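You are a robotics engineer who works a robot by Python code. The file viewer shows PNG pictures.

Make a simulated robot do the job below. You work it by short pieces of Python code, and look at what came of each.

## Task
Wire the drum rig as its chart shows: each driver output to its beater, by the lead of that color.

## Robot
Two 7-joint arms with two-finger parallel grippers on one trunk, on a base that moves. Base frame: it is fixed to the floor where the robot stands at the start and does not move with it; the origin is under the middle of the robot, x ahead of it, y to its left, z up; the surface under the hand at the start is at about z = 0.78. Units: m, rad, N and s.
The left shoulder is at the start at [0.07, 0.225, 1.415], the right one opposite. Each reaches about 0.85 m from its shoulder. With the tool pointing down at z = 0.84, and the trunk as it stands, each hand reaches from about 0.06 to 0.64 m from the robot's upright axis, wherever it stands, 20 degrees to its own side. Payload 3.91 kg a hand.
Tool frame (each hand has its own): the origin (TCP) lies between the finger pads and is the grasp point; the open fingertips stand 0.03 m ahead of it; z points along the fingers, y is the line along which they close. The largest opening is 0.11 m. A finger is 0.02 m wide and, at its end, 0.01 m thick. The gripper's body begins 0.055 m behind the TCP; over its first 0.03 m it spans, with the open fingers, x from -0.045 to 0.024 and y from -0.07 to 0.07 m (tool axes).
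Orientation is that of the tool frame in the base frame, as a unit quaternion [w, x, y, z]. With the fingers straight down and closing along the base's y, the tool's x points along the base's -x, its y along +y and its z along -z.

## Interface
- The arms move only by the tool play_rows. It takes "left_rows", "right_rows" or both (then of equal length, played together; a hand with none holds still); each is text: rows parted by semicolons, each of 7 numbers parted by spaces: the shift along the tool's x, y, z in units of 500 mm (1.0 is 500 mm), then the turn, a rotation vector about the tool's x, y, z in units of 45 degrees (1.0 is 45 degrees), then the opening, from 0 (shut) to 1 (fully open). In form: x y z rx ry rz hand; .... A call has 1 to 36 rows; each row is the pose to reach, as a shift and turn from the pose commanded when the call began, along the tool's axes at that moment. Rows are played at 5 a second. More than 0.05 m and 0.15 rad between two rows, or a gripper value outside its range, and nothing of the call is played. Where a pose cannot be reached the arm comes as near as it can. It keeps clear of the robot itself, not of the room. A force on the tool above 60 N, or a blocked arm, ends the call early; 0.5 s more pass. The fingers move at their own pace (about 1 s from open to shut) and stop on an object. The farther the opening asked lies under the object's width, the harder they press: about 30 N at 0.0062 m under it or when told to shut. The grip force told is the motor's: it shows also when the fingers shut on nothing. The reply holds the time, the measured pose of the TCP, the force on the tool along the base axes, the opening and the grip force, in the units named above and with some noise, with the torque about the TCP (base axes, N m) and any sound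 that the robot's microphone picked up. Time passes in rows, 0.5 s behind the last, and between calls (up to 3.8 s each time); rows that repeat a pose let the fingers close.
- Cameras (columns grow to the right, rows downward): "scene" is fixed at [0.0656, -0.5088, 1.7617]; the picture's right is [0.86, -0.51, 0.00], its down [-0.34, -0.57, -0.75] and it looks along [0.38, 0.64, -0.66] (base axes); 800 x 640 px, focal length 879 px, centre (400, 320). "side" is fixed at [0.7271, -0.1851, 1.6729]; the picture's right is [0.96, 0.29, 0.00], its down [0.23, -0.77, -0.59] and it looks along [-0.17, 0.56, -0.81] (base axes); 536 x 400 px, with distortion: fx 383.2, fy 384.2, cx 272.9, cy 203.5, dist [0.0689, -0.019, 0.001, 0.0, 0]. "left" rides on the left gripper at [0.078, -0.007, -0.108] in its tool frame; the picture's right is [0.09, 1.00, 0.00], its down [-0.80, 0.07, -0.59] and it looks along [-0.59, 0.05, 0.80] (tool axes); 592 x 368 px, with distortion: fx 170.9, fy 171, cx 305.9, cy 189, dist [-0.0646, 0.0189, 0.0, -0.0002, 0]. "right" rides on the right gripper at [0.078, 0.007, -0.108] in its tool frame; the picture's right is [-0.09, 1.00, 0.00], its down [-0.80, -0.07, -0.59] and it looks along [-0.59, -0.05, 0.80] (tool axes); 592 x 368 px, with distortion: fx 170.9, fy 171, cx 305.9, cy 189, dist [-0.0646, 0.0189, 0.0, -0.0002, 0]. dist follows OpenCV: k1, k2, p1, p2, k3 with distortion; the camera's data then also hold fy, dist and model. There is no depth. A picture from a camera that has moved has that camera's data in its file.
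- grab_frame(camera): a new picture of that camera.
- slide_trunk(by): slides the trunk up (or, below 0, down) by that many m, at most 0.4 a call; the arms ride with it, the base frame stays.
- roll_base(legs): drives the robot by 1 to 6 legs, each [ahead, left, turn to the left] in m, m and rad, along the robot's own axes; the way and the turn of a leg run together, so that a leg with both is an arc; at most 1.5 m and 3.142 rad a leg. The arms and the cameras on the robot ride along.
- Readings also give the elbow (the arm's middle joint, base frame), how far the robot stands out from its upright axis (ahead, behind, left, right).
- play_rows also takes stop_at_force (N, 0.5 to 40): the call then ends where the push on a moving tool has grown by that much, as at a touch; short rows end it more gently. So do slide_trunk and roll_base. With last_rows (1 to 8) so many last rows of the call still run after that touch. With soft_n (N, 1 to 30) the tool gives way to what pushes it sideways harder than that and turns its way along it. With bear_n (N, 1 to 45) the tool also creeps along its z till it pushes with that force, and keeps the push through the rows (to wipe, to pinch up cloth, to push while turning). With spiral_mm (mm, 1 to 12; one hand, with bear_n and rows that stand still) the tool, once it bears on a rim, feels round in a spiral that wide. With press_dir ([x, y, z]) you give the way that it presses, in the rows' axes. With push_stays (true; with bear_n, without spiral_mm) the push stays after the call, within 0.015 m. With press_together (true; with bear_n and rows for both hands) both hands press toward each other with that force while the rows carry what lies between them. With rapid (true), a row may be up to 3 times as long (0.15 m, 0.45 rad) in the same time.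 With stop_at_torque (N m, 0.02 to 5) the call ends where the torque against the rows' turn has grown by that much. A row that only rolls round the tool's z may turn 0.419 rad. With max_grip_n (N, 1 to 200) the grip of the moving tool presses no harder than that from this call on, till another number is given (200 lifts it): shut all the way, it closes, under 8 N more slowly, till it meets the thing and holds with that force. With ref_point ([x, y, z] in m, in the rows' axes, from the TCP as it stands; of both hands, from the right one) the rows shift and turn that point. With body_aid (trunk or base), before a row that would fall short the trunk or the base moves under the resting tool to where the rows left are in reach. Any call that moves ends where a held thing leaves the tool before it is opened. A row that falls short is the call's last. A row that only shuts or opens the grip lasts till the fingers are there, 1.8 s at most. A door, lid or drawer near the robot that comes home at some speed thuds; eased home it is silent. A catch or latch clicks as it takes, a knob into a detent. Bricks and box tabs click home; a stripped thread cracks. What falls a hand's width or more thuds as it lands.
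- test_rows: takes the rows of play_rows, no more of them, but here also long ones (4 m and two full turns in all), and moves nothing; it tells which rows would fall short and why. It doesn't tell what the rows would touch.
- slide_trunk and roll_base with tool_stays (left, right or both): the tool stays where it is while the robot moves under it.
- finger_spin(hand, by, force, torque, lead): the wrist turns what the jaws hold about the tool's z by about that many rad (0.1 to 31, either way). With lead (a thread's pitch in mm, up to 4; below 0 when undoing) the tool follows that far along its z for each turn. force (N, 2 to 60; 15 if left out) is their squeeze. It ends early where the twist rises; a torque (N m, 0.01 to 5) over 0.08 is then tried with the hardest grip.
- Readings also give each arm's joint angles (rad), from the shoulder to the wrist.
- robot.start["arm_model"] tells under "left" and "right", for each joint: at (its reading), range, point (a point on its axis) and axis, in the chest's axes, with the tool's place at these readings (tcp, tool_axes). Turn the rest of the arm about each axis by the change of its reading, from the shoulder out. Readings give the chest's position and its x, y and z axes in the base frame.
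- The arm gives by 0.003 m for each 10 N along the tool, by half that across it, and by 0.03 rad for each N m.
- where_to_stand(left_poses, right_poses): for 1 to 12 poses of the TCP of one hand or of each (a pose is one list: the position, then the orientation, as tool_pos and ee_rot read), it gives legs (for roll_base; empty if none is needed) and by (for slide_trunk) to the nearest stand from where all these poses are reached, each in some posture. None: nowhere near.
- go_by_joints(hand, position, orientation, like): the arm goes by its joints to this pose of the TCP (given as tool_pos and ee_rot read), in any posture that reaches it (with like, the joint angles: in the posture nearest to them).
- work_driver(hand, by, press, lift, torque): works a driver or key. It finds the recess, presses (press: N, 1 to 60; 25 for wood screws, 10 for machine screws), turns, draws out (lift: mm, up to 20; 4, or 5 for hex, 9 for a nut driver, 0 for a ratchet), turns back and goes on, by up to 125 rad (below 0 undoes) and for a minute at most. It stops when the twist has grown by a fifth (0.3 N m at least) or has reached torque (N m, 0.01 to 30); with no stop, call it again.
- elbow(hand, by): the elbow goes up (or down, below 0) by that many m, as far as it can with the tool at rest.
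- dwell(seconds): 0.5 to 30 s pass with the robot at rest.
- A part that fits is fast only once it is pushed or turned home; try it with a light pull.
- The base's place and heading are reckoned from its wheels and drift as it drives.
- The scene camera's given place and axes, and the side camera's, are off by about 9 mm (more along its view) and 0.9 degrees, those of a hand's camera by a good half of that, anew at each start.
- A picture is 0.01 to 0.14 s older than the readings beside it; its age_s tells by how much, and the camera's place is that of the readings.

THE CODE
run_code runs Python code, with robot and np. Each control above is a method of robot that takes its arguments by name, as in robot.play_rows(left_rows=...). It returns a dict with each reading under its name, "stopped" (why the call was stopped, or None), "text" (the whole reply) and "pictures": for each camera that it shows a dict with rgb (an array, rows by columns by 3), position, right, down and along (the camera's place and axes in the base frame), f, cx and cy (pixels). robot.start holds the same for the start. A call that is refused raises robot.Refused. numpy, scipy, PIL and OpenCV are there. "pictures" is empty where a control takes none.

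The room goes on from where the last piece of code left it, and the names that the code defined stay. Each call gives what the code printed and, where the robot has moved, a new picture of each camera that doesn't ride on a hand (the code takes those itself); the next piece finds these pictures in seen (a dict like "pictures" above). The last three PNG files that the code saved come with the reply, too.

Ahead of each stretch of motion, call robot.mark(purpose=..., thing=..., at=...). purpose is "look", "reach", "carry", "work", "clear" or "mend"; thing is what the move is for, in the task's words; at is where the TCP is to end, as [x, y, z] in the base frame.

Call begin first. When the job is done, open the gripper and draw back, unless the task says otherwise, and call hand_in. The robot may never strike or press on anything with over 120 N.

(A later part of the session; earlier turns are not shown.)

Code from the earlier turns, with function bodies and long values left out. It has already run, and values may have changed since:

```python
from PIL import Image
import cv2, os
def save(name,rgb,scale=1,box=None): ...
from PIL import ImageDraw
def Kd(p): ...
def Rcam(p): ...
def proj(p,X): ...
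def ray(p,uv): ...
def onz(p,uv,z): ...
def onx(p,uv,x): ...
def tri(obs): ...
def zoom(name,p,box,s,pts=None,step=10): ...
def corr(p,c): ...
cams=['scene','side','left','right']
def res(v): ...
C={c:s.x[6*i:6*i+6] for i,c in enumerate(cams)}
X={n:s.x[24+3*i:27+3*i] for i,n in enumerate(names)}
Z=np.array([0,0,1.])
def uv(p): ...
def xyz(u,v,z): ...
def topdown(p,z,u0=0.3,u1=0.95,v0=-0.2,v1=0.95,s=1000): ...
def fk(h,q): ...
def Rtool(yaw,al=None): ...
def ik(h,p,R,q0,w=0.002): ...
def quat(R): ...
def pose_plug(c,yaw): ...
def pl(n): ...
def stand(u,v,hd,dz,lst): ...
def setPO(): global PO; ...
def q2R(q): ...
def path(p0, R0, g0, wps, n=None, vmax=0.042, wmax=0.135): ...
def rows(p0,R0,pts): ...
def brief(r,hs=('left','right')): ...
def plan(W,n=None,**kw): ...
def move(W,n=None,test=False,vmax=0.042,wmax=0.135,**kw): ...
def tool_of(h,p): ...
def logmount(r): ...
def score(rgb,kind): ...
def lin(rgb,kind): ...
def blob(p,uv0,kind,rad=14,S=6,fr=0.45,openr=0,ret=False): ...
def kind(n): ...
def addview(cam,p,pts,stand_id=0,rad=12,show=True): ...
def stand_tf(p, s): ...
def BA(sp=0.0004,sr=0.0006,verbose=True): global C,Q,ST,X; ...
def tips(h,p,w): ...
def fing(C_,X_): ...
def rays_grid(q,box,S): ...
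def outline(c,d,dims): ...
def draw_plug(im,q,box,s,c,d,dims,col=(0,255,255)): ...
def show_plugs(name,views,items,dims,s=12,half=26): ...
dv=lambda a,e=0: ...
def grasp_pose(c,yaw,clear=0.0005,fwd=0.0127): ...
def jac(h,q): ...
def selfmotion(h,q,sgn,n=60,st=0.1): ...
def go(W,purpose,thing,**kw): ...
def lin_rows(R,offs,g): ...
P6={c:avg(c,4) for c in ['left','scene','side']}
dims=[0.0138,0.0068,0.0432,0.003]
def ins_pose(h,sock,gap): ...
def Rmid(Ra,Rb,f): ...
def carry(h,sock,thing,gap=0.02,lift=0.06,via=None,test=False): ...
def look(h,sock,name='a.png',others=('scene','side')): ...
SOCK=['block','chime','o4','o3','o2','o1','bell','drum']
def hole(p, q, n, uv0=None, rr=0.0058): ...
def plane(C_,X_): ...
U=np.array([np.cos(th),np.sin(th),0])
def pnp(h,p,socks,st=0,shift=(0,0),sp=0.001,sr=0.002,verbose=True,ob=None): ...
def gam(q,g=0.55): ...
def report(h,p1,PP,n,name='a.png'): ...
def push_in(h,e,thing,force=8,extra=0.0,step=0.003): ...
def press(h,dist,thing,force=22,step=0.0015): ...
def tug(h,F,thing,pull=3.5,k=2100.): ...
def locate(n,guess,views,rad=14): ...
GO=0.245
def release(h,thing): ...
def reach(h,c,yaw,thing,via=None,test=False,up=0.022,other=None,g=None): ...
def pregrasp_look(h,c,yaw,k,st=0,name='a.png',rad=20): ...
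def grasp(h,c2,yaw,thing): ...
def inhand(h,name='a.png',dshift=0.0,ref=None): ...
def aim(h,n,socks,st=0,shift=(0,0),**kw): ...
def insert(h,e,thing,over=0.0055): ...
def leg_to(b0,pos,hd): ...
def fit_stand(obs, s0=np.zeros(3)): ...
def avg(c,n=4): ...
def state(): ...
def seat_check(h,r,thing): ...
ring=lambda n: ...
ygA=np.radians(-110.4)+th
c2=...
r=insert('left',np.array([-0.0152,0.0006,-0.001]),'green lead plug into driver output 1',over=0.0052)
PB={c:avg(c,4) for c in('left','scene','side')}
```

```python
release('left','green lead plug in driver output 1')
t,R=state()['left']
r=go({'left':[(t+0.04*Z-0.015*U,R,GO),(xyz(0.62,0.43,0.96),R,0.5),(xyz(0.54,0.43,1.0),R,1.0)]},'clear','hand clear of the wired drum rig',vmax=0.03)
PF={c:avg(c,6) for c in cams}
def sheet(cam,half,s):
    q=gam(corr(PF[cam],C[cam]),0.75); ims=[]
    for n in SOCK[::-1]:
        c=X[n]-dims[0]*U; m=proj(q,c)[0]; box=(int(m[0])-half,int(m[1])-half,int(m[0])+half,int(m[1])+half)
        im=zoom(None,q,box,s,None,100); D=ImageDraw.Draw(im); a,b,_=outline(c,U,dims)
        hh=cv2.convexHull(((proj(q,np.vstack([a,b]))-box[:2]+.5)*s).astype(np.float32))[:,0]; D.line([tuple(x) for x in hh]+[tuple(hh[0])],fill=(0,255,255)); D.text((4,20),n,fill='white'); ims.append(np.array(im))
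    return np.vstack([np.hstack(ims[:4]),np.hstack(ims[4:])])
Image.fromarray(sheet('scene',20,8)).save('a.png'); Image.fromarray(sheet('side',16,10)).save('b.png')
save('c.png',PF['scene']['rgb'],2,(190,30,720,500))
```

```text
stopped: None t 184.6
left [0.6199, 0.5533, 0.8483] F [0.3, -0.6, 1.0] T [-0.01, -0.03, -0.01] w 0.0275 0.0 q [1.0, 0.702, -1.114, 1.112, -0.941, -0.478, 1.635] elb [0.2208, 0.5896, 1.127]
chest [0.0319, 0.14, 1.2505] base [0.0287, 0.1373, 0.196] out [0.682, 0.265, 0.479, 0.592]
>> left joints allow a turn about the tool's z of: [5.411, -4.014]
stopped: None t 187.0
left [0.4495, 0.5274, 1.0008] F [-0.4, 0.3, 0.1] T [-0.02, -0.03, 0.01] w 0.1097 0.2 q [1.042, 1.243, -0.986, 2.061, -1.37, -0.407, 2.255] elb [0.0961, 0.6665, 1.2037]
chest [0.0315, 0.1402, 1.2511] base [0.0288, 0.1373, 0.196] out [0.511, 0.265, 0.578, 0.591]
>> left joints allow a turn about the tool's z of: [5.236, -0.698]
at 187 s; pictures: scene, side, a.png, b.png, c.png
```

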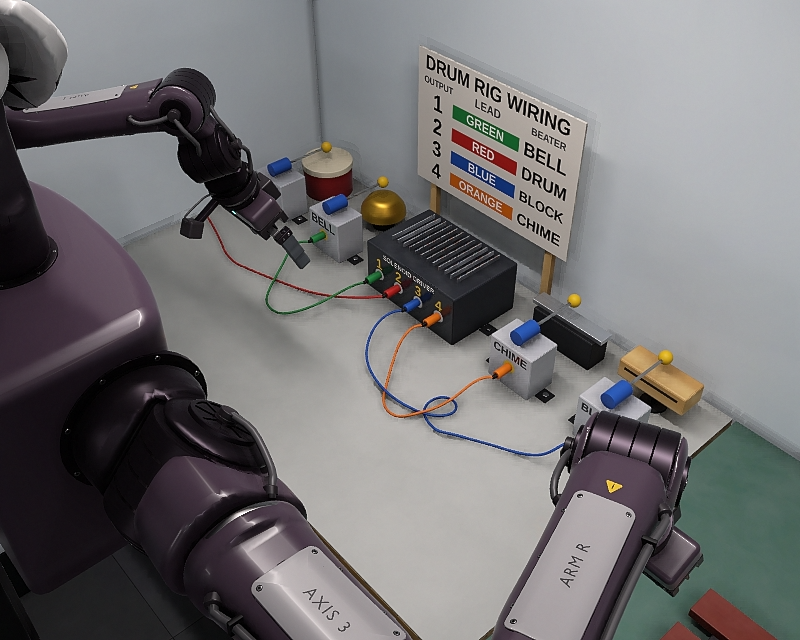

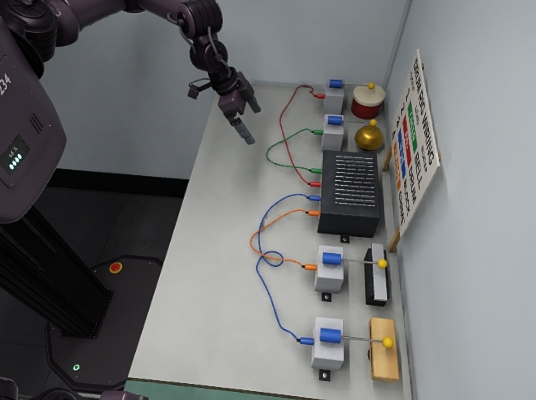

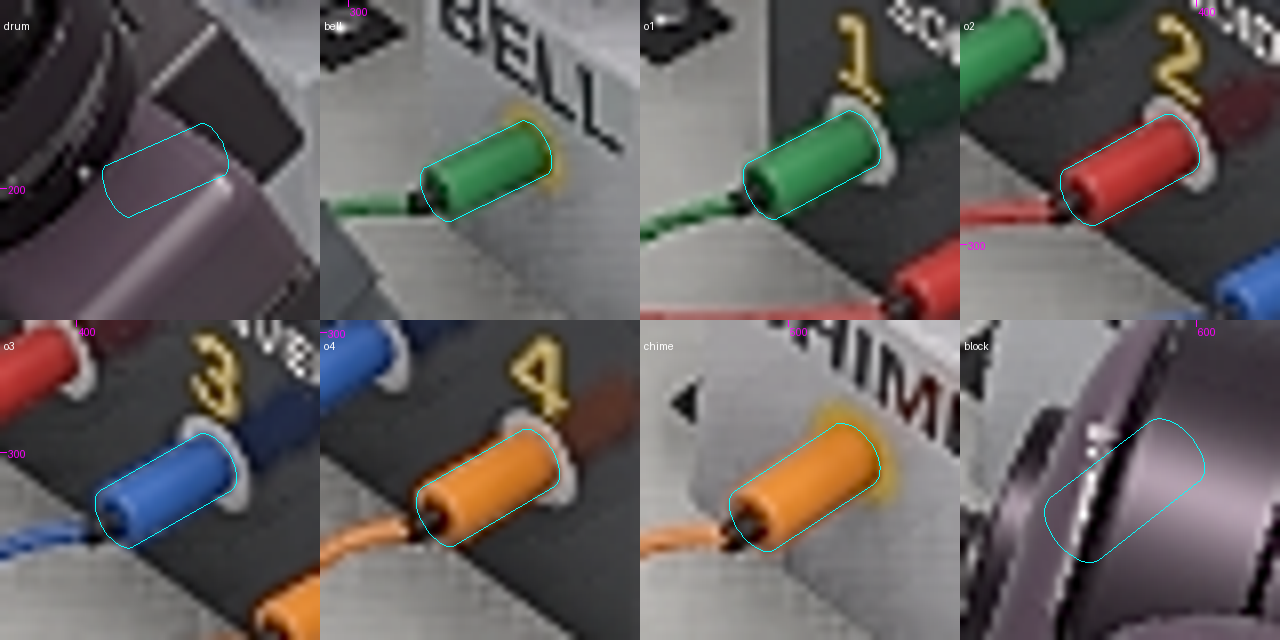

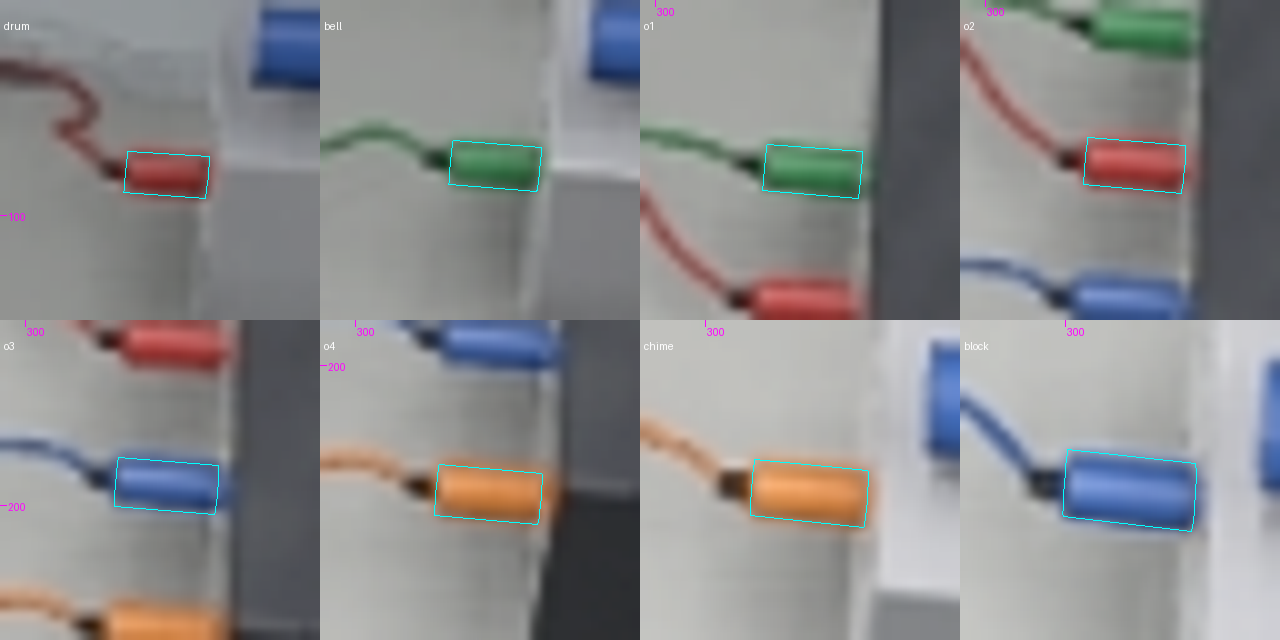

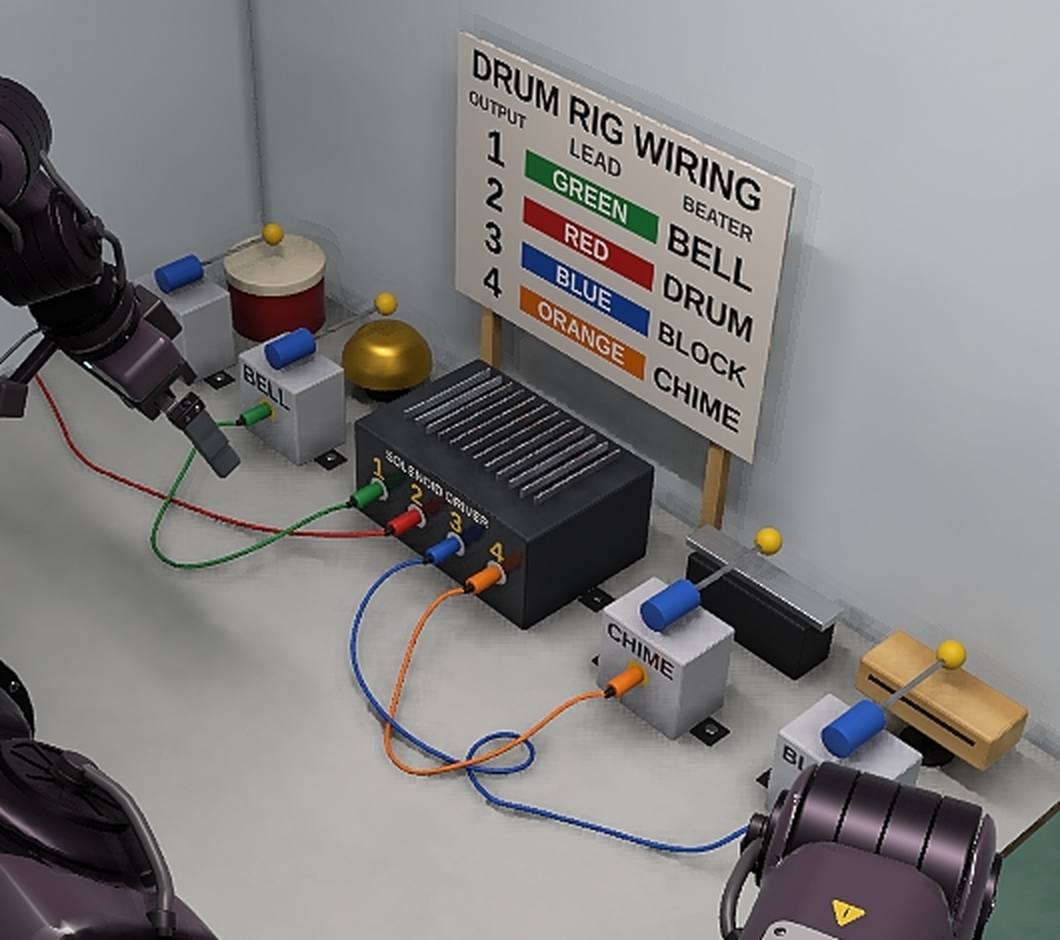

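Request:
hand_in()

```text
Handed in.
```

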